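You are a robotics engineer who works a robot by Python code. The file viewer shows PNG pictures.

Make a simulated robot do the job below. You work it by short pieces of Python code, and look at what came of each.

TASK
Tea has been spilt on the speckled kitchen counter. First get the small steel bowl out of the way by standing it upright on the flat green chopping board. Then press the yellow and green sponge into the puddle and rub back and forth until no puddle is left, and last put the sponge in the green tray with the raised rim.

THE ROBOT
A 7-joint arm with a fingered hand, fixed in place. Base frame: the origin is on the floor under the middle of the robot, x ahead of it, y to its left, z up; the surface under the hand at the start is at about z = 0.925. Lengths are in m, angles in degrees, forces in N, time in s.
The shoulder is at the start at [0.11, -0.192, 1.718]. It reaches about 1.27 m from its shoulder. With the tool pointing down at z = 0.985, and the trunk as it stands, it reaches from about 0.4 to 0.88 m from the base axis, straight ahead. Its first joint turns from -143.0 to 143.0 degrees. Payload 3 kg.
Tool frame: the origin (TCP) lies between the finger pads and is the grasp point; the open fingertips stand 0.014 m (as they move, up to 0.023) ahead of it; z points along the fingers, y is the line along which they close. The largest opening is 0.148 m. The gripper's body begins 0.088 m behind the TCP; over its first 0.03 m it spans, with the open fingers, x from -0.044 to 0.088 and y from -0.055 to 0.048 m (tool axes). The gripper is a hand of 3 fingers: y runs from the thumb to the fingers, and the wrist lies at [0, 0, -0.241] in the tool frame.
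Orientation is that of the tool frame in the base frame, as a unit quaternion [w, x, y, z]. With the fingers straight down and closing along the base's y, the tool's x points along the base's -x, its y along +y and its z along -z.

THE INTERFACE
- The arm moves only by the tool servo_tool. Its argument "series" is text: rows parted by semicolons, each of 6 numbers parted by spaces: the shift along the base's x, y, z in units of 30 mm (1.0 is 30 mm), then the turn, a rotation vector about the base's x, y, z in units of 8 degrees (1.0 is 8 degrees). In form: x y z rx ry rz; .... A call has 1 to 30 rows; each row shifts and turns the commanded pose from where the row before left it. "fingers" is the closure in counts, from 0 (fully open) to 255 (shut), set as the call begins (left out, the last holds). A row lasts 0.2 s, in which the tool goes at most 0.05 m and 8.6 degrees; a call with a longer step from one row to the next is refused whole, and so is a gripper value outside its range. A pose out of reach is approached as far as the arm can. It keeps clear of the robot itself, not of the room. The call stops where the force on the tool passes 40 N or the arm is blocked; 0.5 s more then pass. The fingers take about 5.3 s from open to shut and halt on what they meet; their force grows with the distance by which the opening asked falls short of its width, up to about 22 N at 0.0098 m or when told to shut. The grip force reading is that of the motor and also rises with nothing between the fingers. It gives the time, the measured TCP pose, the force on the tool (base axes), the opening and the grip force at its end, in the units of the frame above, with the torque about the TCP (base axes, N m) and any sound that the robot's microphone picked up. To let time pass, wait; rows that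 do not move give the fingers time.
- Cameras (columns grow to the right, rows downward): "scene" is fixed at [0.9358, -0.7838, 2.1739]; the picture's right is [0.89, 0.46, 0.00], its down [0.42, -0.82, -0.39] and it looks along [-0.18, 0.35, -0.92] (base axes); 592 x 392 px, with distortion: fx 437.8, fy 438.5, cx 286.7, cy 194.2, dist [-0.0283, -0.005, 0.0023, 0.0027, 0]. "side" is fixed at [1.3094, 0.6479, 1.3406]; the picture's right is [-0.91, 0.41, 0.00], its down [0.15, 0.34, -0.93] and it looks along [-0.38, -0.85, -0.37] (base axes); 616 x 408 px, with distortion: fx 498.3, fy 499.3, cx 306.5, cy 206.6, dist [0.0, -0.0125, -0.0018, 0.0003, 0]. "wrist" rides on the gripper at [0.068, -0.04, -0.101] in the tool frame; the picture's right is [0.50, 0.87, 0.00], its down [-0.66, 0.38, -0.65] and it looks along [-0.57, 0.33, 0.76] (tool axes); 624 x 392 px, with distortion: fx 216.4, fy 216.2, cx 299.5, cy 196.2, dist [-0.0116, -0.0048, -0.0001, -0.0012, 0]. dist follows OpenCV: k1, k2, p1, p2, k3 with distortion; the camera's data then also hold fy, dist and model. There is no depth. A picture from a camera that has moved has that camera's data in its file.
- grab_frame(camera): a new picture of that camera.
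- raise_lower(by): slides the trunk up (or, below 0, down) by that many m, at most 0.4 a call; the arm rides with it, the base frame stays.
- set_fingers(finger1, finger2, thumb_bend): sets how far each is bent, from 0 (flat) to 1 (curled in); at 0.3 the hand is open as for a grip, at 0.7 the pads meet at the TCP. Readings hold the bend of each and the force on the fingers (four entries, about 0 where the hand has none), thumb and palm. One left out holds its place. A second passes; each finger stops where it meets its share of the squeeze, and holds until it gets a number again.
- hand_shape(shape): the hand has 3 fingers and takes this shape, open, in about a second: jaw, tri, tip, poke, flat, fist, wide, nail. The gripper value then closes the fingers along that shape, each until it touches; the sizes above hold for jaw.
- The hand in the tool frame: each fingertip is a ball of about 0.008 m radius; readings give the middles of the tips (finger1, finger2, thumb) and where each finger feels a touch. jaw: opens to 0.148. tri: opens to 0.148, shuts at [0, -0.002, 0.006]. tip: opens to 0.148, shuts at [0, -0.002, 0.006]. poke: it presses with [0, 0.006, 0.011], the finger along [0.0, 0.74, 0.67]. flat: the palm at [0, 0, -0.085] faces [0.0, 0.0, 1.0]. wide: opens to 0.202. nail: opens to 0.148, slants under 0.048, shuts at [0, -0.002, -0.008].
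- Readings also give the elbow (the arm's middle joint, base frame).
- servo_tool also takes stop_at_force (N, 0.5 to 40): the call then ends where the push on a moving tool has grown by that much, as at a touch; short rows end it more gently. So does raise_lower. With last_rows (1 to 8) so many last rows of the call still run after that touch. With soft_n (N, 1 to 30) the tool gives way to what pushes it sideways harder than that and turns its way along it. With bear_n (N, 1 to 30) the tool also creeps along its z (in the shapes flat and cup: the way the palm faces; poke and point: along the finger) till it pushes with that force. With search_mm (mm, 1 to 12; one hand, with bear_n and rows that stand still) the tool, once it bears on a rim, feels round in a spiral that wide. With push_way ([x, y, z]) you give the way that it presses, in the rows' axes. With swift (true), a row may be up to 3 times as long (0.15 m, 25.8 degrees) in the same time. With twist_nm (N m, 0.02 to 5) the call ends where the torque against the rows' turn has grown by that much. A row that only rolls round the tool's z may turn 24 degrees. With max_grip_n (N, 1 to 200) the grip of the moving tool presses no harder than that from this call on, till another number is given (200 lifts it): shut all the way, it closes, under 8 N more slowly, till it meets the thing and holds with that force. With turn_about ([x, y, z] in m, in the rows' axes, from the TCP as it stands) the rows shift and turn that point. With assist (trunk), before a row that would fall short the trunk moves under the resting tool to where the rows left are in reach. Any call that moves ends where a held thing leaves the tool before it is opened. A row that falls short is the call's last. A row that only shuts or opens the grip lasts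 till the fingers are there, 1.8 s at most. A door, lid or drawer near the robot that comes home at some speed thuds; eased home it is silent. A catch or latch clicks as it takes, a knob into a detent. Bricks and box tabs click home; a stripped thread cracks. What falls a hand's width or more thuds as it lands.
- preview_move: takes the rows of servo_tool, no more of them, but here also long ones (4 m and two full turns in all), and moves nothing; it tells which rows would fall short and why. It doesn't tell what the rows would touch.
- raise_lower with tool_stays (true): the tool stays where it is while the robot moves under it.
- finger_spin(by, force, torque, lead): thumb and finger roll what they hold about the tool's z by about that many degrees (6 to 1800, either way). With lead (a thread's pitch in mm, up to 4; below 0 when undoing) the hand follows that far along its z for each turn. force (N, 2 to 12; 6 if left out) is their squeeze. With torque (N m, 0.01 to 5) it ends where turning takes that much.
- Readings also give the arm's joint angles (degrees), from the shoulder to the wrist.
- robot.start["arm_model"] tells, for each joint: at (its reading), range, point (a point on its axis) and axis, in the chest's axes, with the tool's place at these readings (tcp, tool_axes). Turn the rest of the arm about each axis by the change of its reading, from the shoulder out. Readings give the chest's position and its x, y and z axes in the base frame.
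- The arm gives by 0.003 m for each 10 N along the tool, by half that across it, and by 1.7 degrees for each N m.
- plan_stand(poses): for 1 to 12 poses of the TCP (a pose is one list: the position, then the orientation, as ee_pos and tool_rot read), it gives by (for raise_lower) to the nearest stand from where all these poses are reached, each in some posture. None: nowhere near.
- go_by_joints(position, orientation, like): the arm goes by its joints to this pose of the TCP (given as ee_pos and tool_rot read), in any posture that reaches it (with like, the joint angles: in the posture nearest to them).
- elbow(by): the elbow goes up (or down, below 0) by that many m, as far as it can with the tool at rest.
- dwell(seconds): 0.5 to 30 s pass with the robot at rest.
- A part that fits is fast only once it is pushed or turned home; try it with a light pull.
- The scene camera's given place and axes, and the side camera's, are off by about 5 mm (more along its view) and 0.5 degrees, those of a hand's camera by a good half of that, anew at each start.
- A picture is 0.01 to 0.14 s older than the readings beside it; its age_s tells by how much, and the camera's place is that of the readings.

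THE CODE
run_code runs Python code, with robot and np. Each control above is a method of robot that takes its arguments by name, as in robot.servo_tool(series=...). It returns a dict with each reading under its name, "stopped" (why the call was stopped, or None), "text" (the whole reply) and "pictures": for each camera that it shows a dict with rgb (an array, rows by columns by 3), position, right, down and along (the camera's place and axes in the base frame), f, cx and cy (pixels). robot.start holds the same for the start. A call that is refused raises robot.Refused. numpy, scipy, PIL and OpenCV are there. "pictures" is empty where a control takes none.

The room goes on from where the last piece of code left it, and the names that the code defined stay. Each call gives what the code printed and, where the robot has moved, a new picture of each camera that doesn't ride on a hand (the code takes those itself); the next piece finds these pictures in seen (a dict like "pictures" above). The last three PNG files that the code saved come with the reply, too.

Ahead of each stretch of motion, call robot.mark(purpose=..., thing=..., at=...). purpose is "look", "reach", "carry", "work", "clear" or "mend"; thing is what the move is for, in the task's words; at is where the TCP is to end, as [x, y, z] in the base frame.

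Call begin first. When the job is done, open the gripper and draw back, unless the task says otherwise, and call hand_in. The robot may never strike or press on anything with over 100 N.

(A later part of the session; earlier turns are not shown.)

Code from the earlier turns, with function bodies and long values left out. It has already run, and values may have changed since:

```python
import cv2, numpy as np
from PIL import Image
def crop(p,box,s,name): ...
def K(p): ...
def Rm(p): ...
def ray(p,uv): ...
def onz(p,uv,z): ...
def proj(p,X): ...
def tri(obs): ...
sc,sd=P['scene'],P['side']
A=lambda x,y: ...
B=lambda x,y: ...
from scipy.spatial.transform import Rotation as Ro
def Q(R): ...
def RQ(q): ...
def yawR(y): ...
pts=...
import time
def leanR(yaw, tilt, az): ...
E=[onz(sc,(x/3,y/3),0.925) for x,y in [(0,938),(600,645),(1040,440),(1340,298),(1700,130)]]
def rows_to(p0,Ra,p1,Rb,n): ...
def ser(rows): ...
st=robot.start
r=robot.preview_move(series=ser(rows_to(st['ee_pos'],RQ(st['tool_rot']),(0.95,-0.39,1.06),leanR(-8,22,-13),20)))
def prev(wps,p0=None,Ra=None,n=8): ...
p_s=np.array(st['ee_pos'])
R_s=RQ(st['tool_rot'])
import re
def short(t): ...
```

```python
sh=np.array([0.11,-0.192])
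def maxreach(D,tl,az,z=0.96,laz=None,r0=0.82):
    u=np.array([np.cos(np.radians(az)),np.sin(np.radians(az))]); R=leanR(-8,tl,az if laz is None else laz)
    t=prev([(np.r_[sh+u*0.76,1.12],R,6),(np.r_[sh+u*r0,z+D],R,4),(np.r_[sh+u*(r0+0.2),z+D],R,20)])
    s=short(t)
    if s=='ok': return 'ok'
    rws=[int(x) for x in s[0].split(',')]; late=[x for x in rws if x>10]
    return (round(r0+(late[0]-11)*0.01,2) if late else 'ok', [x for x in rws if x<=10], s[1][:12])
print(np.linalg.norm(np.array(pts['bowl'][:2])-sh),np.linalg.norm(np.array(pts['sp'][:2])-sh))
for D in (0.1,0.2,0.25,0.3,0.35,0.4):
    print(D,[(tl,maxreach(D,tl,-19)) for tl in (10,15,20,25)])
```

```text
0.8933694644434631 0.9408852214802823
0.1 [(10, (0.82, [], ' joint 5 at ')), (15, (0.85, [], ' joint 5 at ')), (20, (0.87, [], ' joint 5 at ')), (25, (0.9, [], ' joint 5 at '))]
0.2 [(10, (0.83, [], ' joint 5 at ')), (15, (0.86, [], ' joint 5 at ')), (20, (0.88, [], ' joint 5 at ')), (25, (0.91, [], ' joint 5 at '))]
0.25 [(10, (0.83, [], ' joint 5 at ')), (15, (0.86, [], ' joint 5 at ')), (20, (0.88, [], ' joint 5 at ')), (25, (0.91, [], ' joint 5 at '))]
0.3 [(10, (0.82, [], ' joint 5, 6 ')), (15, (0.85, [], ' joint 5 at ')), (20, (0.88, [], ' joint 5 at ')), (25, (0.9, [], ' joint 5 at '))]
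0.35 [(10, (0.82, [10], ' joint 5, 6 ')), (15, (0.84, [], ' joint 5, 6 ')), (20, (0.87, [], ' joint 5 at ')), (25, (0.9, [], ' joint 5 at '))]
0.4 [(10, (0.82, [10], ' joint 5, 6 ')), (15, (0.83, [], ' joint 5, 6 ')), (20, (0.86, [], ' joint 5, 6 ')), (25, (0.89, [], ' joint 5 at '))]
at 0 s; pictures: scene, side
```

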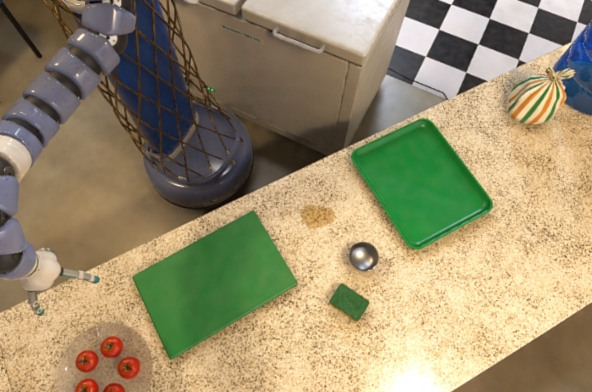

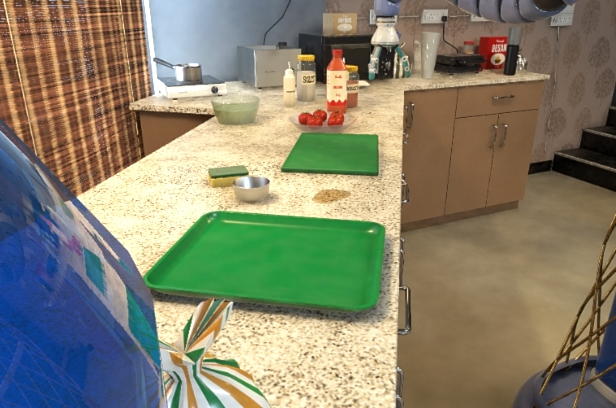

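```python
from scipy.optimize import least_squares,minimize
am=st['arm_model']; q_s=np.array(am['at']); lim=np.array(am['range'])
def rot(ax,a):
    c,s=np.cos(a),np.sin(a)
    return np.array({'x':[[1,0,0],[0,c,-s],[0,s,c]],'y':[[c,0,s],[0,1,0],[-s,0,c]],'z':[[c,-s,0],[s,c,0],[0,0,1]]}[ax])
Rt=np.eye(3)
def fk(q,D=0,full=False):
    q=np.radians(q); p=np.array([0.11,-0.192,1.718-D]); R=rot('z',-q[0]); ps=[p]
    chain=[(0.0834,'y',-q[1]),(0.08,'y',-q[1]),(0.08,'y',-q[1]),(0.0795,'x',-q[2]),(0.08,'x',-q[2])]+[(0.0797,'y',-q[3])]*4+[(0.0795,'z',q[4]*-1),(0.068,'y',-q[5]),(0.0795,'y',-q[5]),(0.0795,'y',-q[5]),(0.06,'z',-q[6]),(0.181,'z',0)]
    for L,ax,a in chain:
        p=p-R[:,2]*L; R=R@rot(ax,a); ps.append(p)
    return (p,R@Rt,np.array(ps)) if full else (p,R@Rt)
p,R,ps=fk(q_s,full=True)
print(ps[[0,3,5,9,10,13,14,15]]-ps[0]); print(np.r_[am['point'],[am['tcp']]]-am['point'][0]); print(R, R.T@np.array(am['tool_axes']).T)
```

```text
[[ 0.      0.      0.    ]
 [ 0.0466 -0.029  -0.2325]
 [ 0.1031 -0.1171 -0.3434]
 [ 0.1046 -0.4201 -0.3405]
 [ 0.1414 -0.48   -0.3034]
 [ 0.24   -0.6407 -0.3489]
 [ 0.24   -0.6408 -0.4089]
 [ 0.24   -0.6413 -0.5899]]
[[ 0.      0.      0.    ]
 [ 0.0465 -0.0296 -0.2331]
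 [ 0.103  -0.1176 -0.3435]
 [ 0.1045 -0.4201 -0.3398]
 [ 0.1413 -0.4799 -0.3025]
 [ 0.2398 -0.6405 -0.3476]
 [ 0.2399 -0.6408 -0.4076]
 [ 0.24   -0.6417 -0.5883]]
[[ 0.0002 -1.     -0.0002]
 [ 1.      0.0002  0.0023]
 [-0.0023 -0.0002  1.    ]] [[-0.      1.     -0.0025]
 [ 1.      0.     -0.0004]
 [-0.0004 -0.0025 -1.    ]]
at 0 s; pictures: none, as the robot has not moved
```

```python
Rt=np.array([[0,1,0],[1,0,0],[0,0,-1.]])
def err(q,p,R,D):
    a,b=fk(q,D); return np.r_[a-np.array(p),0.3*Ro.from_matrix(b@R.as_matrix().T).as_rotvec()]
def ik(p,R,D,q0,lo=None,hi=None):
    lo=lim[:,0] if lo is None else lo; hi=lim[:,1] if hi is None else hi
    s=least_squares(err,np.clip(q0,lo+1e-3,hi-1e-3),args=(p,R,D),bounds=(lo,hi),x_scale=[1,.33,.5,.25,1,.33,1],max_nfev=80,gtol=1e-12)
    return s.x,np.linalg.norm(s.fun)
seeds={'cur':[15,25,5,8,-160,35,0],'curneg':[15,35,5,-8,-160,25,0],'flip':[15,25,0,8,0,-35,170],'flip2':[15,25,0,8,0,-35,-100],'flipneg':[15,35,0,-8,0,-25,-100]}
for D in (0.25,0.35):
  for k,tl,az in [('bowl',12,-13),('sp',20,-8)]:
    for n,s0 in seeds.items():
        q,e=ik(pts[k],leanR(-8,tl,az),D,np.array(s0,float)); print(D,k,n,q.round(1),round(e,4))
```

```text
0.25 bowl cur [ -11.7   24.7   19.     7.8 -163.5   31.    76.7] 0.0325
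0.25 bowl curneg [  36.9   37.   -17.1  -10.  -164.    17.5   86.6] 0.0354
0.25 bowl flip [  4.1  37.    4.8 -13.1 163.7  13.1  96. ] 0.0605
0.25 bowl flip2 [  5.4  26.5   5.5   6.6   2.6 -31.4 -97.5] 0.0
0.25 bowl flipneg [ 13.2  34.   -0.1  -6.    0.  -22.1 -95.1] 0.0018
0.25 sp cur [   0.5   25.9   15.     5.7 -164.    26.9   69.3] 0.0243
0.25 sp curneg [  35.8   35.3  -10.1   -9.2 -164.    15.2   73.3] 0.0321
0.25 sp flip [ 11.   37.   10.  -17.   74.5  -2.4 172. ] 0.1223
0.25 sp flip2 [  20.6   28.5    0.2    2.3    4.6  -25.1 -103.4] 0.0
0.25 sp flipneg [  20.4   32.4    0.3   -4.4    5.   -20.  -104.8] 0.0033
0.35 bowl cur [  -9.8   25.5   18.5   11.2 -164.    35.9   79.3] 0.0373
0.35 bowl curneg [  43.6   37.   -20.3   -5.  -164.    23.9   91.3] 0.0288
0.35 bowl flip [-16.3  37.   19.4  -5.2 163.9  23.9  79.3] 0.0297
0.35 bowl flip2 [ 14.9  28.2  -1.2   8.3  -0.4 -35.2 -94.6] 0.0
0.35 bowl flipneg [ 23.1  37.   -7.2  -6.5   4.5 -24.1 -92. ] 0.0
0.35 sp cur [   0.8   26.9   15.5    8.3 -164.    31.2   71.1] 0.0293
0.35 sp curneg [  41.2   37.   -14.1   -7.  -164.    19.5   79.2] 0.0226
0.35 sp flip [ 22.4  37.    0.1 -16.3  85.1  -3.1 172. ] 0.1698
0.35 sp flip2 [  22.6   29.4   -1.2    5.2    4.1  -29.8 -101.6] 0.0
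0.35 sp flipneg [  20.    35.2    0.6   -4.7    4.5  -22.5 -104.2] 0.0007
at 0 s; pictures: none, as the robot has not moved
```

```python
qf=np.array([10,26,0,6,0,-30,-100.])
def ikc(p,R,D,q0,qref=None,w=1e-4):
    qref=q0 if qref is None else qref
    g=np.array([1,3,2,4,1,3,1])*np.pi/180
    s=least_squares(lambda q:np.r_[err(q,p,R,D),w*10*g*(q-qref)],np.clip(q0,lim[:,0]+1e-2,lim[:,1]-1e-2),bounds=(lim[:,0],lim[:,1]),x_scale=[1,.33,.5,.25,1,.33,1],max_nfev=100,gtol=1e-14)
    return s.x,np.linalg.norm(s.fun[:6])
job=[('bowl',(0.98,-0.395,0.96),12,-13),('bowlup',(0.965,-0.392,1.04),12,-13),('board',(0.70,-0.60,0.972),12,-13),('boardup',(0.70,-0.60,1.04),12,-13),('sp',(0.998,-0.503,0.955),20,-8),('spup',(0.985,-0.503,1.02),20,-8),('pud',(0.74,-0.31,0.955),20,-8),('pudup',(0.8,-0.31,1.02),20,-8),('tray',(0.98,-0.08,0.96),20,-8),('trayup',(0.95,-0.08,1.08),20,-8)]
for D in (0.18,0.22,0.26,0.3):
    for k,p,tl,az in job:
        q,e=ikc(p,leanR(-8,tl,az),D,qf); ps=fk(q,D,True)[2]
        print(D,k,q.round(1),round(e,4),'low',ps[:13,2].min().round(3))
print('ketchup',onz(sd,(337,112),0.925),'tomato',onz(sc,(105,370),0.95))
for tgt,tl in [((0.93,-0.39,1.3),12),((0.9,-0.39,1.12),12),((0.8,-0.5,1.2),12)]:
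  for ref in (qf,np.array([-20,20,30,12,50,-35,-120.])):
    q,e=ikc(tgt,leanR(-8,tl,-13),0,ref)
    path=np.array([fk(q_s+(q-q_s)*s)[0] for s in np.linspace(0,1,11)])
    u=np.array(tgt)-p_s;u/=np.linalg.norm(u); dv=path-p_s; dv-=np.outer(dv@u,u)
    print(tgt,q.round(0),round(e,4),np.linalg.norm(dv,axis=1).max().round(2),path[5])
```

```text
0.18 bowl [ 12.2  26.4   0.6   3.9   0.3 -27.5 -95.5] 0.0 low 1.257
0.18 bowlup [ 11.1  24.5   1.6  10.4   1.1 -34.4 -95.6] 0.0 low 1.253
0.18 board [  17.5   13.4   23.8   22.1   48.   -39.  -100.3] 0.0 low 1.129
0.18 boardup [   6.5   14.5   34.    19.9   61.3  -39.  -100. ] 0.0 low 1.178
0.18 sp [  20.6   28.1    0.2   -0.     4.9  -21.3 -104.3] 0.0079 low 1.241
0.18 spup [  18.6   25.9    1.9    6.6    5.6  -28.1 -103.7] 0.0 low 1.273
0.18 pud [  5.4   8.2  21.3  30.3  48.  -39.  -64.8] 0.0 low 1.075
0.18 pudup [ -3.3  11.8  25.7  26.8  52.7 -39.  -66.2] 0.0 low 1.124
0.18 tray [ -4.5  20.3  -4.1  13.  -10.3 -31.3 -73.5] 0.0 low 1.176
0.18 trayup [ -4.2  20.4  -5.8  18.2 -14.  -38.3 -76.7] 0.0 low 1.191
0.22 bowl [ 11.6  26.    1.1   6.2   0.6 -30.3 -95.6] 0.0 low 1.236
0.22 bowlup [ 10.8  25.3   1.7  10.9   1.1 -35.9 -95.7] 0.0 low 1.229
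0.22 board [ 11.5  14.   29.8  21.1  56.6 -39.  -99.3] 0.0 low 1.117
0.22 boardup [  5.9  14.9  36.   20.1  65.1 -39.  -99.2] 0.0138 low 1.148
0.22 sp [  20.6   29.1    0.2    0.1    4.8  -22.6 -104. ] 0.0021 low 1.24
0.22 spup [  18.2   26.3    2.2    7.6    5.7  -29.9 -103.4] 0.0 low 1.243
0.22 pud [  4.4   9.5  25.8  30.4  58.9 -39.  -59.9] 0.0 low 1.065
0.22 pudup [ -6.5  12.9  30.5  26.3  61.4 -39.  -64. ] 0.0 low 1.113
0.22 tray [ -4.2  20.7  -4.4  14.  -10.8 -33.1 -74.1] 0.0 low 1.15
0.22 trayup [  2.9  21.6 -12.1  17.7 -20.9 -39.  -77.4] 0.0 low 1.175
0.26 bowl [ 11.3  26.3   1.3   7.5   0.7 -32.2 -95.7] 0.0 low 1.203
0.26 bowlup [ 10.6  26.3   1.9  11.1   1.1 -37.  -95.8] 0.0 low 1.208
0.26 board [   3.9   14.7   35.9   19.3   62.9  -39.  -100.7] 0.0 low 1.106
0.26 boardup [ -14.1   25.5   36.     9.1   20.6  -39.  -128.9] 0.0504 low 1.213
0.26 sp [  19.5   28.4    1.     3.     4.8  -25.9 -103.6] 0.0 low 1.237
0.26 spup [  17.9   27.     2.4    8.1    5.7  -31.3 -103.2] 0.0 low 1.217
0.26 pud [  3.2  10.8  29.8  30.2  68.1 -39.  -56.6] 0.0 low 1.054
0.26 pudup [-10.7  13.9  35.3  25.3  68.6 -39.  -63.6] 0.0 low 1.098
0.26 tray [ -4.   21.4  -4.7  14.7 -11.1 -34.7 -74.6] 0.0 low 1.123
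0.26 trayup [ 12.5  23.2 -19.4  16.  -25.6 -39.  -75.4] 0.0 low 1.169
0.3 bowl [ 11.1  27.    1.5   8.1   0.7 -33.8 -95.7] 0.0 low 1.177
0.3 bowlup [ 10.3  27.4   2.1  10.9   0.9 -38.  -96. ] 0.0 low 1.186
0.3 board [  6.8  15.1  36.   20.5  66.2 -39.  -98.4] 0.0197 low 1.069
0.3 boardup [ -16.5   29.3   36.     7.8    8.2  -39.  -133.7] 0.0488 low 1.217
0.3 sp [  18.8   28.4    1.5    4.6    4.9  -28.1 -103.3] 0.0 low 1.201
0.3 spup [  17.6   28.     2.6    8.2    5.6  -32.5 -103.1] 0.0 low 1.194
0.3 pud [  1.5  12.3  33.5  29.9  76.1 -39.  -54.6] 0.0 low 1.042
0.3 pudup [ -9.1  14.7  36.   25.8  72.  -39.  -62.8] 0.0151 low 1.066
0.3 tray [ -3.9  22.2  -5.   15.2 -11.4 -36.1 -75. ] 0.0 low 1.099
0.3 trayup [ 19.4  25.2 -23.5  14.1 -23.9 -39.  -71.5] 0.0 low 1.16
ketchup [ 0.3334 -1.2102  0.925 ] tomato [ 0.5019 -0.9837  0.95  ]
(0.93, -0.39, 1.3) [ -6.  24.  16.  14.  12. -39. -98.] 0.0 0.55 [ 0.8156 -0.8241  1.7048]
(0.93, -0.39, 1.3) [ -17.   26.   22.   10.   12.  -37. -103.] 0.0 0.56 [ 0.8233 -0.826   1.7106]
(0.9, -0.39, 1.12) [ 13.  18.   1.  16.   2. -36. -96.] 0.0 0.53 [ 0.8406 -0.8057  1.5632]
(0.9, -0.39, 1.12) [ -21.   20.   25.   10.   26.  -32. -100.] 0.0 0.55 [ 0.8557 -0.7918  1.598 ]
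(0.8, -0.5, 1.2) [ -1.  16.  27.  19.  44. -39. -95.] 0.0 0.55 [ 0.7494 -0.8173  1.6789]
(0.8, -0.5, 1.2) [ -17.   16.   36.   15.   50.  -37. -100.] 0.0 0.55 [ 0.7642 -0.8175  1.6698]
at 0 s; pictures: none, as the robot has not moved
```

```python
def seg(qa,qb,n=15,D=0):
    F=[fk(qa+(qb-qa)*s,D) for s in np.linspace(0,1,n)]
    path=np.array([f[0] for f in F]); u=path[-1]-path[0]; Ln=np.linalg.norm(u); u/=Ln+1e-9
    dv=path-path[0]; dv=dv-np.outer(np.clip(dv@u,0,Ln),u)
    L=np.linalg.norm(np.diff(path,axis=0),axis=1).sum()
    ang=sum(np.arccos(np.clip((np.trace(F[i][1].T@F[i+1][1])-1)/2,-1,1)) for i in range(n-1))
    return L,np.degrees(ang),np.linalg.norm(dv,axis=1).max(),path[:,2].min(),path
Rb=leanR(-8,11,-13)
from scipy.optimize import differential_evolution
t=time.time()
for tgt in [(0.94,-0.39,1.13),(0.94,-0.39,1.28)]:
    q2,e=ikc(tgt,Rb,0,qf); print(tgt,q2.round(1),e)
    def cost(qm):
        a=seg(q_s,qm,9);b=seg(qm,q2,9)
        return a[0]+b[0]+0.002*(a[1]+b[1])+20*(max(0,a[2]-.16)+max(0,b[2]-.16)+max(0,1.1-a[3])+max(0,1.1-b[3]))
    for s0 in ([15,35,10,-14,-120,0,30],[15,35,10,-14,-30,0,-60],[-10,35,30,-10,-100,0,0]):
        s=minimize(cost,np.array(s0,float),method='Powell',bounds=list(zip(lim[:,0]+1,lim[:,1]-1)),options={'maxfev':1200})
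        a=seg(q_s,s.x);b=seg(s.x,q2); pm,Rmid=fk(s.x)
        print(round(s.fun,3),s.x.round(0),np.round(a[:4],2),np.round(b[:4],2),pm.round(2),Rmid[:,2].round(2))
print(time.time()-t)
```

```text
(0.94, -0.39, 1.13) [ 11.7  21.6   1.3  11.4   1.3 -33.1 -95.6] 7.726694103400597e-06
1.486 [ 36.  30.  -6. -10. -92. -11. -20.] [  0.68 110.05   0.13   1.1 ] [ 0.43 80.05  0.04  1.1 ] [ 0.88 -0.77  1.1 ] [ 0.37 -0.74 -0.56]
1.496 [ 35.  28.   1.  -8. -94.  -7. -25.] [  0.59 101.78   0.09   1.1 ] [ 0.54 83.71  0.06  1.1 ] [ 0.85 -0.86  1.1 ] [ 0.41 -0.73 -0.55]
1.437 [ -21.   17.   34.   -2. -119.    0.   21.] [ 0.45 73.49  0.05  1.12] [  0.6  125.51   0.11   1.1 ] [ 0.77 -0.84  1.12] [ 0.54 -0.77 -0.34]
(0.94, -0.39, 1.28) [  9.6  24.2   3.1  13.9   2.6 -39.  -95.9] 1.1555702652896186e-05
1.588 [ 29.  31.  -3. -10. -85. -14. -28.] [  0.71 121.64   0.14   1.12] [ 0.47 88.42  0.05  1.16] [ 0.88 -0.78  1.16] [ 0.27 -0.82 -0.5 ]
1.579 [ 60.  20. -10.   3. -55.   4. -70.] [  0.63 127.38   0.06   1.1 ] [ 0.52 88.73  0.04  1.18] [ 0.9  -0.85  1.18] [ 0.85 -0.51 -0.12]
1.588 [ 53.  20.  -8.   0. -39.   8. -71.] [  0.7  134.17   0.1    1.1 ] [ 0.46 85.09  0.04  1.15] [ 0.95 -0.76  1.15] [ 0.92 -0.39 -0.1 ]
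12.349326848983765
at 0 s; pictures: none, as the robot has not moved
```

```python
P2=np.array([0.955,-0.39,1.11]); R2=leanR(-8,20,-13)
q2,e=ikc(P2,R2,0,qf); print(q2.round(1),e, ikc(P2,R2,0.24,q2))
def show(r):
    print({k:r[k] for k in r if k not in('text','pictures','chest axes')})
robot.mark(purpose='reach',thing='small steel bowl',at=[0.98,-0.395,0.962])
try:
    r=robot.go_by_joints(position=P2.tolist(),orientation=Q(R2),like=q2.tolist()); show(r)
except robot.Refused as ex: print('refused',ex)
```

```text
[ 12.1  18.9   0.9  13.8   1.1 -30.7 -95.2] 7.917123784260596e-06 (array([ -0.166 ,  24.0401,  11.2535,  16.0059,  10.3312, -39.    , -95.8153]), np.float64(1.3146259457352901e-05))
{'stopped': None, 'time_s': 8.7, 'ee_pos': [0.954, -0.3903, 1.1091], 'tool_rot': [0.171, 0.07, 0.982, -0.028], 'ft_force': [0.1, 0.1, 1.0], 'ft_torque': [-0.01, 0.0, -0.01], 'gripper_width': 0.1479, 'grip_force': 0.0, 'shape': 'jaw', 'bend': [0.3, 0.3, 0.3], 'finger forces': [0.0, 0.1, 0.0, 0.1, 0.1, 0.1], 'fingertips': [[0.0716, 0.0413, 0.0061], [-0.0713, 0.0413, 0.0062], [0.0002, -0.0819, 0.006]], 'joint angles': [8.2, 18.8, 3.9, 14.0, 4.5, -30.8, -94.8], 'elbow': [0.5997, -0.31, 1.3409], 'trunk travel left (down, up)': [-0.836, 0.054], 'chest position': [0.0038, -0.0025, 1.6357]}
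at 9 s; pictures: scene, side
```

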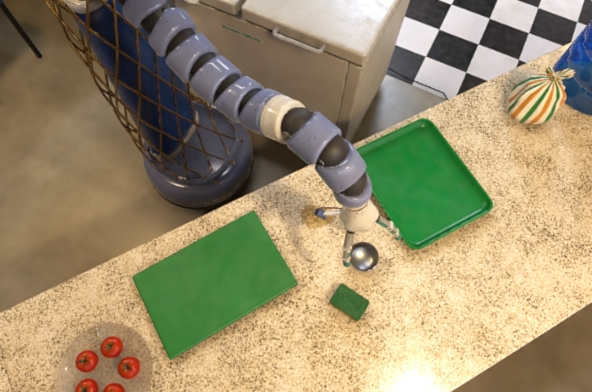

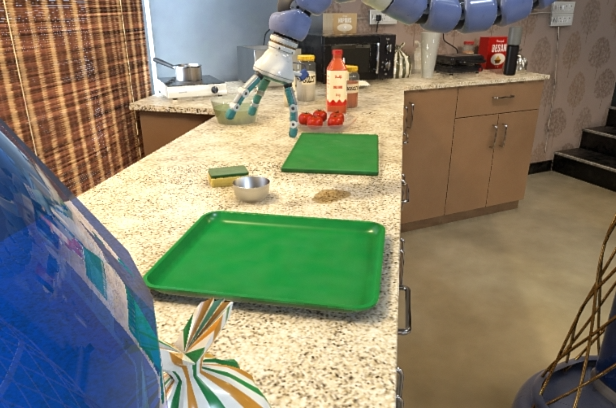

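```python
cur=r
g=robot.grab_frame(camera='wrist'); w1=g['pictures']['wrist']
def overlay(p,curves,box,s,name,dots=()):
    im=np.array(Image.fromarray(p['rgb']).crop(box).resize(((box[2]-box[0])*s,(box[3]-box[1])*s),Image.BICUBIC))
    for c in curves:
        uv=(proj(p,c)-box[:2]+.5)*s-.5
        cv2.polylines(im,[np.round(uv).astype(np.int32)],True,(255,0,0),1)
    for d in dots:
        uv=(proj(p,d)[0]-box[:2]+.5)*s-.5; cv2.circle(im,tuple(int(round(v)) for v in uv),3,(255,0,255),-1)
    Image.fromarray(im).save(name)
th=np.linspace(0,2*np.pi,60)
def circ(c,r): return np.c_[c[0]+r*np.cos(th),c[1]+r*np.sin(th),c[2]+0*th]
SP=np.array([[0.9551,-0.4901,0.9556],[1.0464,-0.5026,0.9556],[1.0377,-0.5651,0.9556],[0.9464,-0.5528,0.9556]])
def tips(r): return np.array(r['ee_pos'])+RQ(r['tool_rot']).apply(r['fingertips'])
cv=[circ((0.9798,-0.3949,0.9645),0.0415),SP]
overlay(w1,cv,(0,0,624,392),3,'w.png',tips(cur))
overlay(seen['scene'],cv,(290,180,420,330),7,'a.png',tips(cur))
overlay(seen['side'],cv,(190,40,340,220),6,'b.png',tips(cur))
pc=np.array(cur['ee_pos']);Rc=RQ(cur['tool_rot'])
for D in (0.2,0.22,0.24,0.26,0.28):
  dz=np.array([0,0,D])
  for tb,ts in ((9,19),(10,20),(11,21),(12,22)):
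    Rb=leanR(-8,tb,-13); Rbo=Ro.from_euler('z',-15,degrees=True)*Rb; Rs=leanR(-8,ts,-8)
    W=[(pc+dz,Rc,4),(dz+(0.972,-0.393,1.0),Rb,3),(dz+(0.98,-0.395,0.96),Rb,1),(dz+(0.96,-0.41,1.02),Rb,1),(dz+(0.715,-0.6,1.02),Rbo,4),(dz+(0.715,-0.6,0.97),Rbo,1),(dz+(0.71,-0.597,1.03),Rbo,1),
       (dz+(0.98,-0.5,1.02),Rs,4),(dz+(0.995,-0.503,0.955),Rs,1),(dz+(0.97,-0.49,1.0),Rs,1),(dz+(0.76,-0.31,0.955),Rs,3),(dz+(0.8,-0.31,1.02),Rs,1),(dz+(0.98,-0.07,1.02),Rs,3),(dz+(0.98,-0.07,0.96),Rs,1)]
    print(D,tb,ts,short(prev(W,pc,Rc)))
```

```text
0.2 9 19 ('8, 12, 13, 14, 15, 16, 17, 20', "the arm can't take that", '0.019')
0.2 10 20 ('15, 20', ' joint 3, 6 at its end ', '0.005')
0.2 11 21 ok
0.2 12 22 ok
0.22 9 19 ('8, 13, 15, 20', "the arm can't take that", '0.011')
0.22 10 20 ('13, 15', ' joint 3, 6 at its end ', '0.03')
0.22 11 21 ('15', ' joint 3, 6 at its end ', '0.017')
0.22 12 22 ('15', ' joint 3, 6 at its end ', '0.011')
0.24 9 19 ('13, 15, 16, 20', ' joint 3, 6 at its end ', '0.068')
0.24 10 20 ('13, 15, 16', ' joint 3, 6 at its end ', '0.068')
0.24 11 21 ('13, 15, 16', ' joint 3, 6 at its end ', '0.065')
0.24 12 22 ('13, 15, 16', ' joint 3, 6 at its end ', '0.056')
0.26 9 19 ('12, 13, 14, 15, 16', ' joint 3, 6 at its end ', '0.01')
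0.26 10 20 ('12, 13, 14, 15, 16', ' joint 3, 6 at its end ', '0.011')
0.26 11 21 ('12, 13, 14, 15, 16', ' joint 3, 6 at its end ', '0.011')
0.26 12 22 ('12, 13, 15, 16', ' joint 3, 6 at its end ', '0.011')
0.28 9 19 ('12, 13, 14, 15, 16, 25, 26', ' joint 3, 6 at its end ', '0.016')
0.28 10 20 ('12, 13, 14, 15, 16', ' joint 3, 6 at its end ', '0.02')
0.28 11 21 ('12, 13, 14, 15, 16', ' joint 3, 6 at its end ', '0.026')
0.28 12 22 ('12, 13, 14, 15, 16', ' joint 3, 6 at its end ', '0.028')
at 9 s; pictures: scene, side, w.png, a.png, b.png
```

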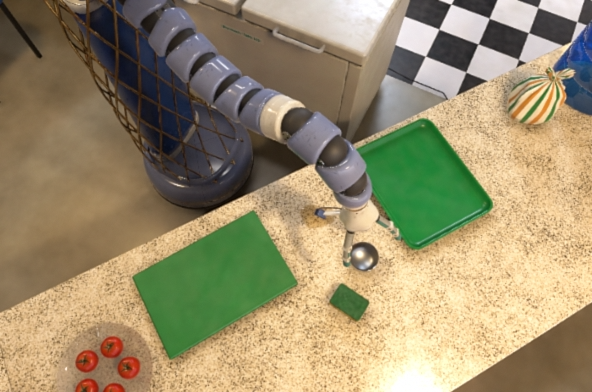

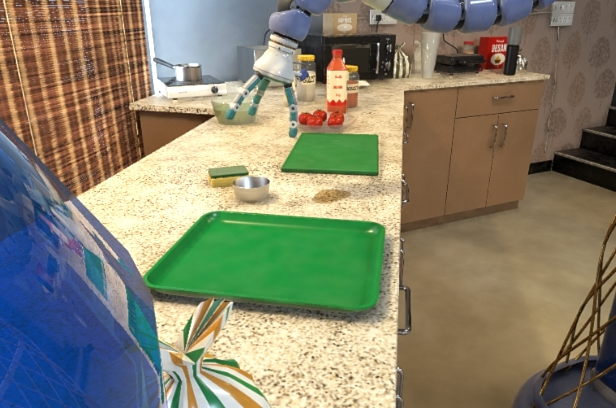

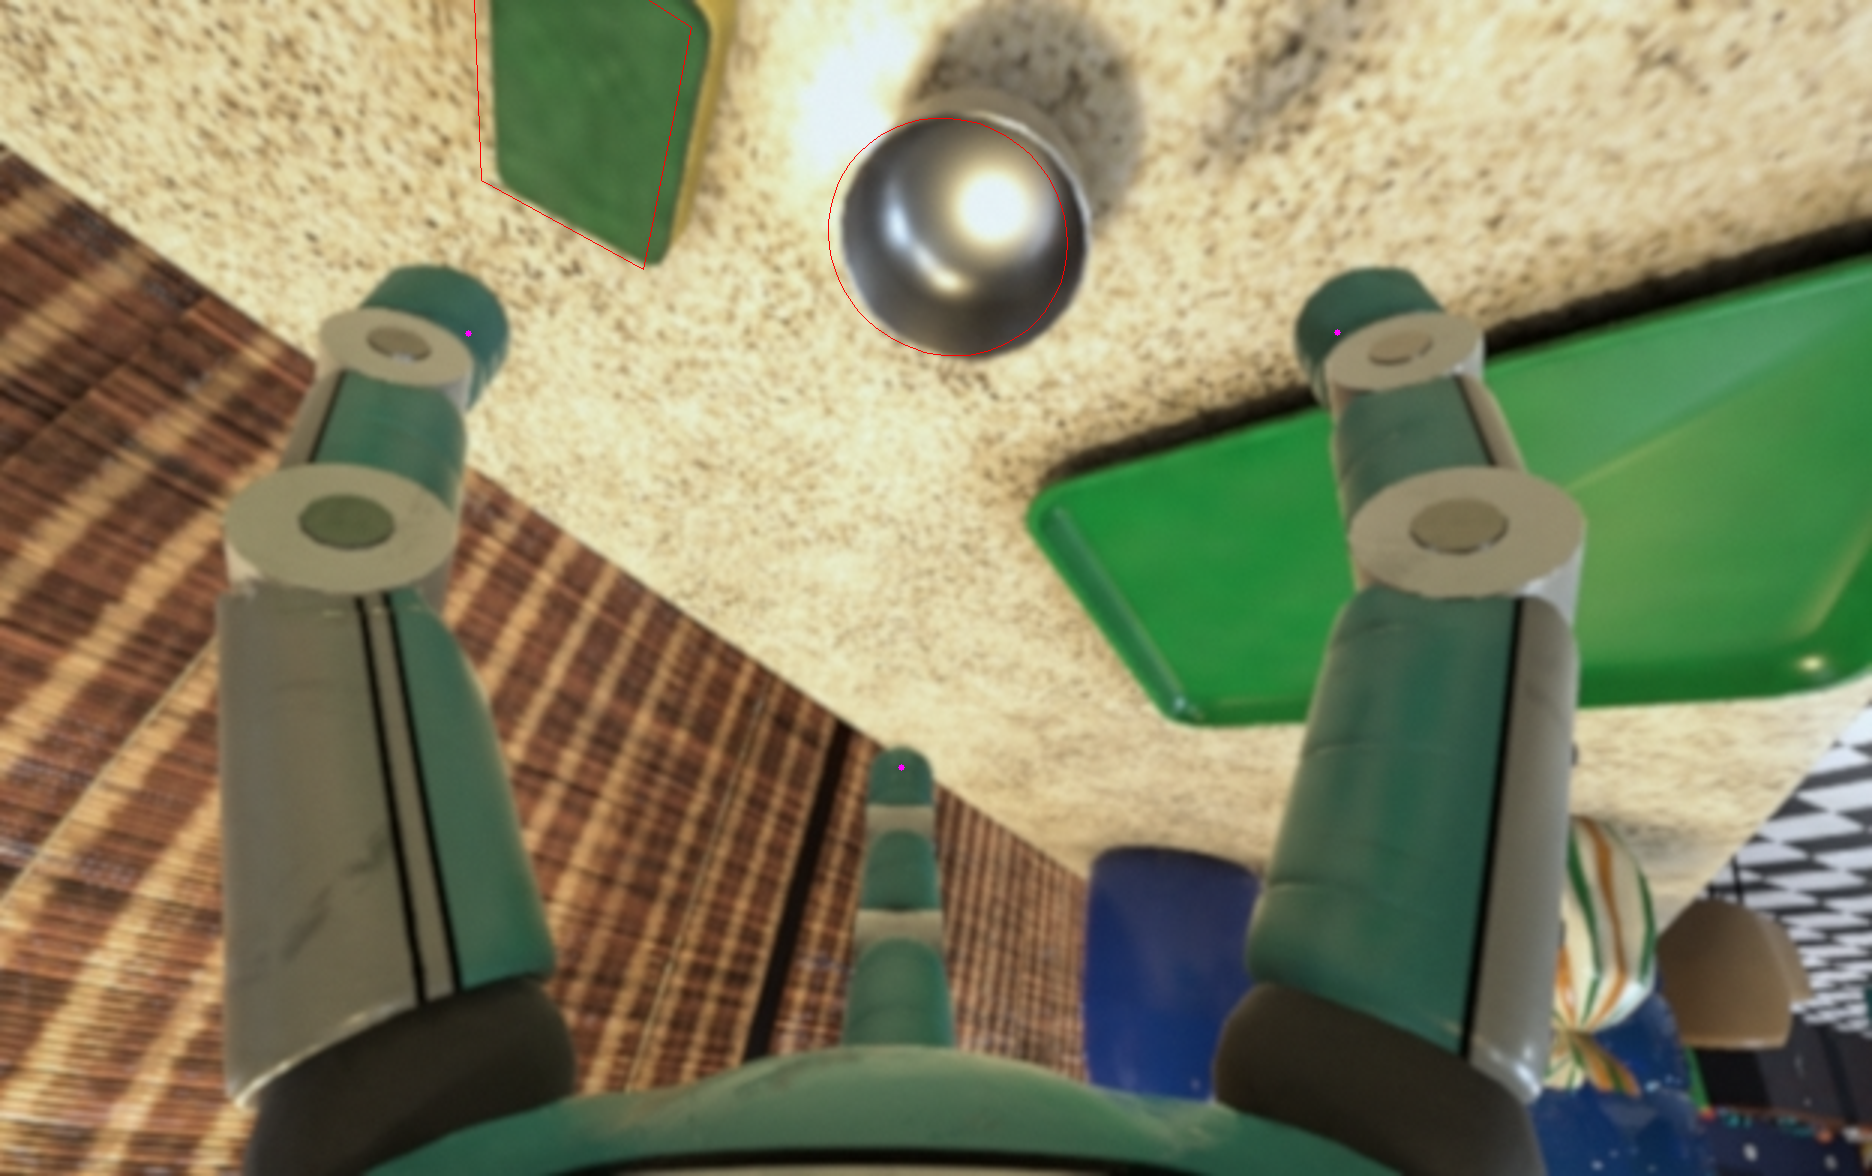

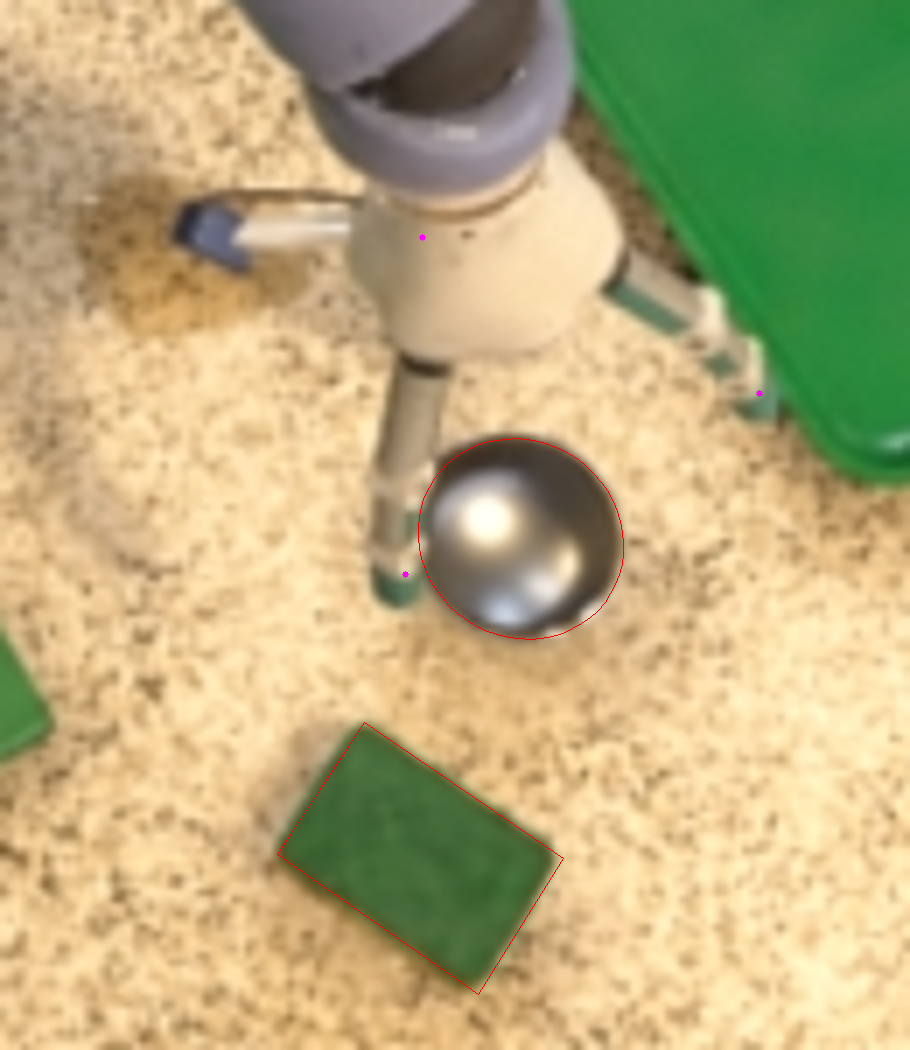

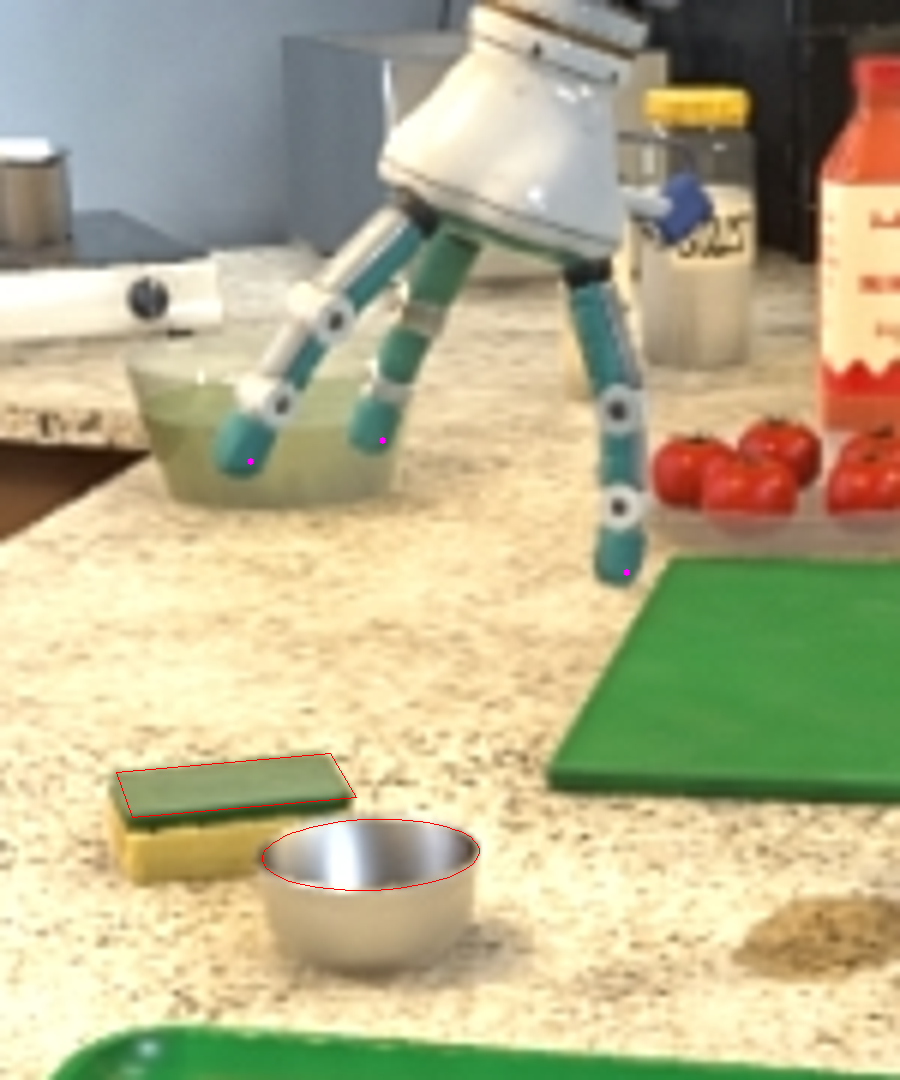

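```python
Wp=lambda x,y,s=3:((x+.5)/s-.5,(y+.5)/s-.5)
rim=np.array([onz(w1,Wp(*a),0.9645) for a in [(841,232),(1089,235),(962,113),(968,362),(878,148),(1052,150),(1053,323),(879,322)]])
s=least_squares(lambda c:np.linalg.norm(rim[:,:2]-c[:2],axis=1)-c[2],[0.98,-0.39,0.04]); print(s.x,s.fun)
print([onz(w1,Wp(*a),0.9556) for a in [(497,183),(661,273),(714,22)]])
def smooth(wps,p0,Ra,v=0.04,w=7.5,nmin=3,ease=True):
    """rows along a rounded path through waypoints (pos,R)"""
    Ps=[np.array(p0,float)]+[np.array(x[0],float) for x in wps]
    Vs=[np.zeros(3)]+[(x[1]*Ra.inv()).as_rotvec() for x in wps]
    X=np.c_[np.array(Ps),np.array(Vs)]
    if len(X)>2:
        Y=[X[0]]
        for i in range(1,len(X)-1):
            la=np.linalg.norm(X[i,:3]-X[i-1,:3]);lb=np.linalg.norm(X[i+1,:3]-X[i,:3])
            a=X[i]+(X[i-1]-X[i])*min(0.45,0.05/la); b=X[i]+(X[i+1]-X[i])*min(0.45,0.05/lb)
            Y+=[(1-t)**2*a+2*t*(1-t)*X[i]+t*t*b for t in np.linspace(0,1,8)]
        X=np.array(Y+[X[-1]])
    dX=np.diff(X,axis=0); c=np.r_[0,np.cumsum(np.maximum(np.linalg.norm(dX[:,:3],axis=1)/v,np.degrees(np.linalg.norm(dX[:,3:],axis=1))/w))]
    n=max(nmin,int(np.ceil(c[-1]*(1.4 if ease else 1))))
    t=np.linspace(0,1,n+1); u=(0.2*t+0.8*(3*t*t-2*t**3) if ease else t)*c[-1]
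    Z=np.array([np.interp(u,c,X[:,j]) for j in range(6)]).T
    return [np.r_[(Z[i+1,:3]-Z[i,:3])/0.03,np.degrees((Ro.from_rotvec(Z[i+1,3:])*Ro.from_rotvec(Z[i,3:]).inv()).as_rotvec())/8] for i in range(n)]
def pose(): return np.array(cur['ee_pos']),RQ(cur['tool_rot'])
def go(wps,v=0.04,nmin=3,check=True,ease=True,tail=0,**kw):
    global cur
    rows=smooth(wps,*pose(),v=v,nmin=nmin,ease=ease)+[np.zeros(6)]*tail
    if check:
        t=robot.preview_move(series=ser(rows))['text']
        if not t.startswith('every'): raise RuntimeError(t)
    cur=robot.servo_tool(series=ser(rows),**kw); print(len(rows),'rows'); show(cur); return cur
cur=robot.raise_lower(by=-0.2,tool_stays=True); show(cur)
bc=np.array([s.x[0],s.x[1],0.949]); Rb=leanR(-8,10.5,-13); zb=Rb.apply([0,0,1])
pb=bc-0.015*zb; print(pb)
assert cur['stopped'] is None and np.linalg.norm(bc[:2]-[0.978,-0.391])<0.006
go([(pb-0.06*zb,Rb),(pb,Rb)],v=0.025,fingers=50)
w2=robot.grab_frame(camera='wrist')['pictures']['wrist']
overlay(w2,[circ((bc[0],bc[1],0.9645),s.x[2])],(0,0,624,392),2,'w.png',tips(cur)); print(tips(cur))
```

```text
[ 0.9777 -0.3894  0.0428] [-0.0001 -0.      0.0003  0.001  -0.0003  0.0004 -0.001  -0.0003]
[array([ 1.0361, -0.559 ,  0.9556]), array([ 1.0447, -0.4953,  0.9556]), array([ 0.9511, -0.4834,  0.9556])]
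{'stopped': None, 'time_s': 12.4, 'ee_pos': [0.9542, -0.3906, 1.1096], 'tool_rot': [0.172, 0.07, 0.982, -0.026], 'ft_force': [-0.4, -0.8, 0.3], 'ft_torque': [0.0, 0.03, 0.03], 'gripper_width': 0.1479, 'grip_force': 0.1, 'shape': 'jaw', 'bend': [0.3, 0.3, 0.3], 'finger forces': [0.0, 0.1, 0.0, 0.0, 0.0, 0.0], 'fingertips': [[0.0716, 0.0413, 0.0061], [-0.0713, 0.0413, 0.0062], [0.0002, -0.0819, 0.006]], 'joint angles': [20.2, 22.5, -6.2, 17.0, -6.5, -38.5, -95.3], 'elbow': [0.6295, -0.3114, 1.2697], 'trunk travel left (down, up)': [-0.636, 0.254], 'chest position': [0.0036, -0.0029, 1.4379]}
[ 0.975  -0.3888  0.9637]
9 rows
{'stopped': None, 'time_s': 15.0, 'ee_pos': [0.9761, -0.3889, 0.9642], 'tool_rot': [0.089, 0.071, 0.993, -0.015], 'ft_force': [1.3, 0.0, 0.1], 'ft_torque': [0.0, -0.01, 0.0], 'gripper_width': 0.1177, 'grip_force': 0.2, 'shape': 'jaw', 'bend': [0.38, 0.38, 0.39], 'finger forces': [0.0, 0.0, 0.0, 0.0, 0.1, 0.0], 'fingertips': [[0.0577, 0.0329, 0.0061], [-0.0593, 0.034, 0.0058], [0.0002, -0.0672, 0.0064]], 'joint angles': [20.0, 26.5, -5.1, 4.6, -2.4, -29.2, -92.2], 'elbow': [0.6638, -0.3264, 1.2712], "joints allow a turn about the tool's z of": [270.0, -80.0], 'trunk travel left (down, up)': [-0.641, 0.249], 'chest position': [0.0039, -0.003, 1.4378]}
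[[ 0.9257 -0.3486  0.9473]
 [ 1.0398 -0.3637  0.9685]
 [ 0.9674 -0.4556  0.959 ]]
at 15 s; pictures: scene, side, w.png
```

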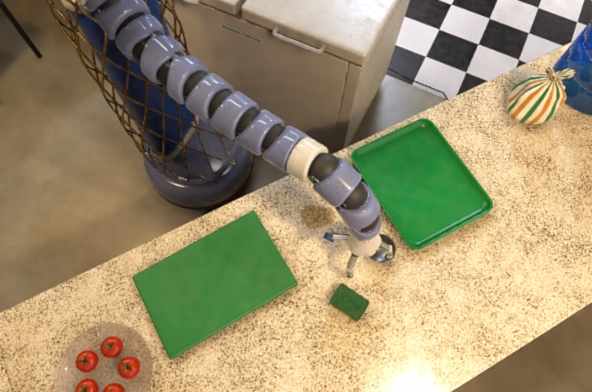

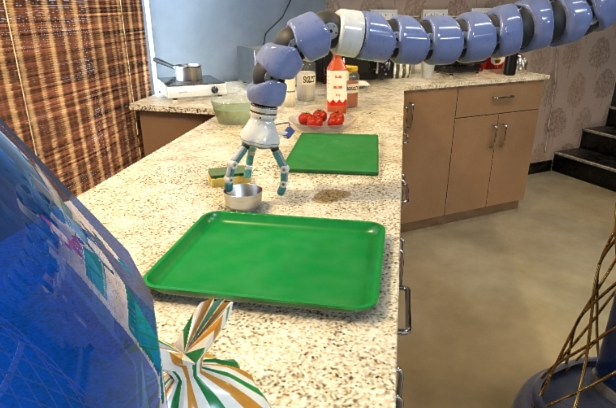

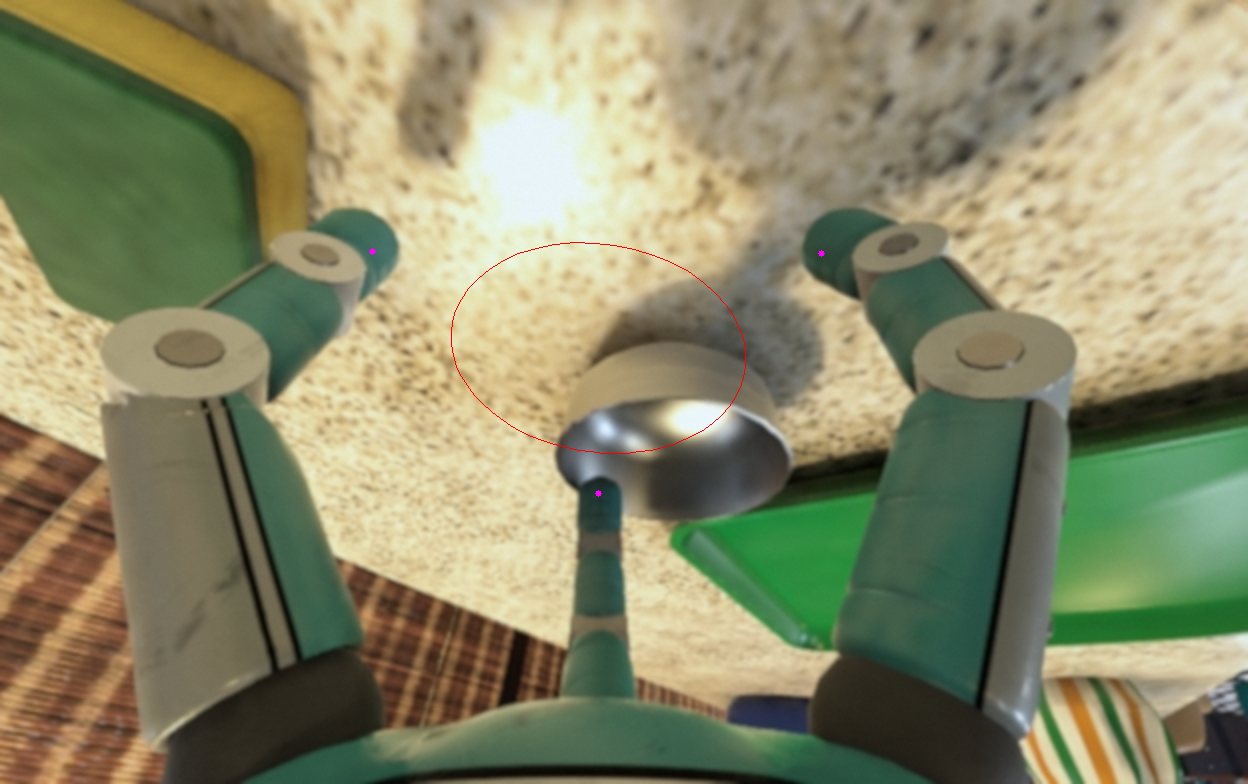

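```python
print(cur['text'])
rim=np.array([onz(w2,Wp(*a,2),0.9645) for a in [(556,455),(794,463),(668,397),(680,520),(590,411),(750,413),(760,503),(580,492)]])
s=least_squares(lambda c:np.linalg.norm(rim[:,:2]-c[:2],axis=1)-c[2],[1.0,-0.35,0.04]); print(s.x,s.fun)
cv=[circ((s.x[0],s.x[1],0.9645),s.x[2]),SP]
overlay(seen['scene'],cv,(300,190,440,330),7,'a.png',tips(cur))
overlay(seen['side'],cv,(190,110,340,230),8,'b.png',tips(cur))
qa=np.array([20.2, 22.5, -6.2, 17.0, -6.5, -38.5, -95.3]);qb=np.array(cur['joint angles'])
print(fk(qa,0.195)[0],fk(qb,0.195)[0])
for j in range(7):
    q=qb.copy(); q[j]+=0.1*(qa-qb)[j]; print(j+1,fk(q,0.195)[0]-fk(qb,0.195)[0])
```

```text
time_s: 15.0
ee_pos: [0.9761, -0.3889, 0.9642]
tool_rot: [0.089, 0.071, 0.993, -0.015]
ft_force: [1.3, 0.0, 0.1]
ft_torque: [0.0, -0.01, 0.0]
gripper_width: 0.1177
grip_force: 0.2
shape: jaw
bend: [0.38, 0.38, 0.39]
finger forces: [0.0, 0.0, 0.0, 0.0, 0.1, 0.0]
fingertips: [[0.0577, 0.0329, 0.0061], [-0.0593, 0.034, 0.0058], [0.0002, -0.0672, 0.0064]]
joint angles: [20.0, 26.5, -5.1, 4.6, -2.4, -29.2, -92.2]
elbow: [0.6638, -0.3264, 1.2712]
joints allow a turn about the tool's z of: [270.0, -80.0]
trunk travel left (down, up): [-0.641, 0.249]
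chest position: [0.0039, -0.003, 1.4378]
chest axes: [[1.0, 0.0, -0.0024], [0.0, 1.0, 0.0019], [0.0024, -0.0019, 1.0]]
[ 1.0147 -0.3443  0.0438] [ 0.0003  0.0004 -0.0005 -0.0001  0.0008 -0.0005  0.0002 -0.0006]
[ 0.9542 -0.3885  1.115 ] [ 0.9745 -0.3862  0.9656]
1 [-0.0001 -0.0003  0.    ]
2 [-0.0082  0.003  -0.0174]
3 [0.0005 0.0027 0.0001]
4 [ 0.0243 -0.0055  0.0386]
5 [-0.0004 -0.0024  0.    ]
6 [-0.0139  0.0025 -0.0047]
7 [0. 0. 0.]
at 15 s; pictures: a.png, b.png
```

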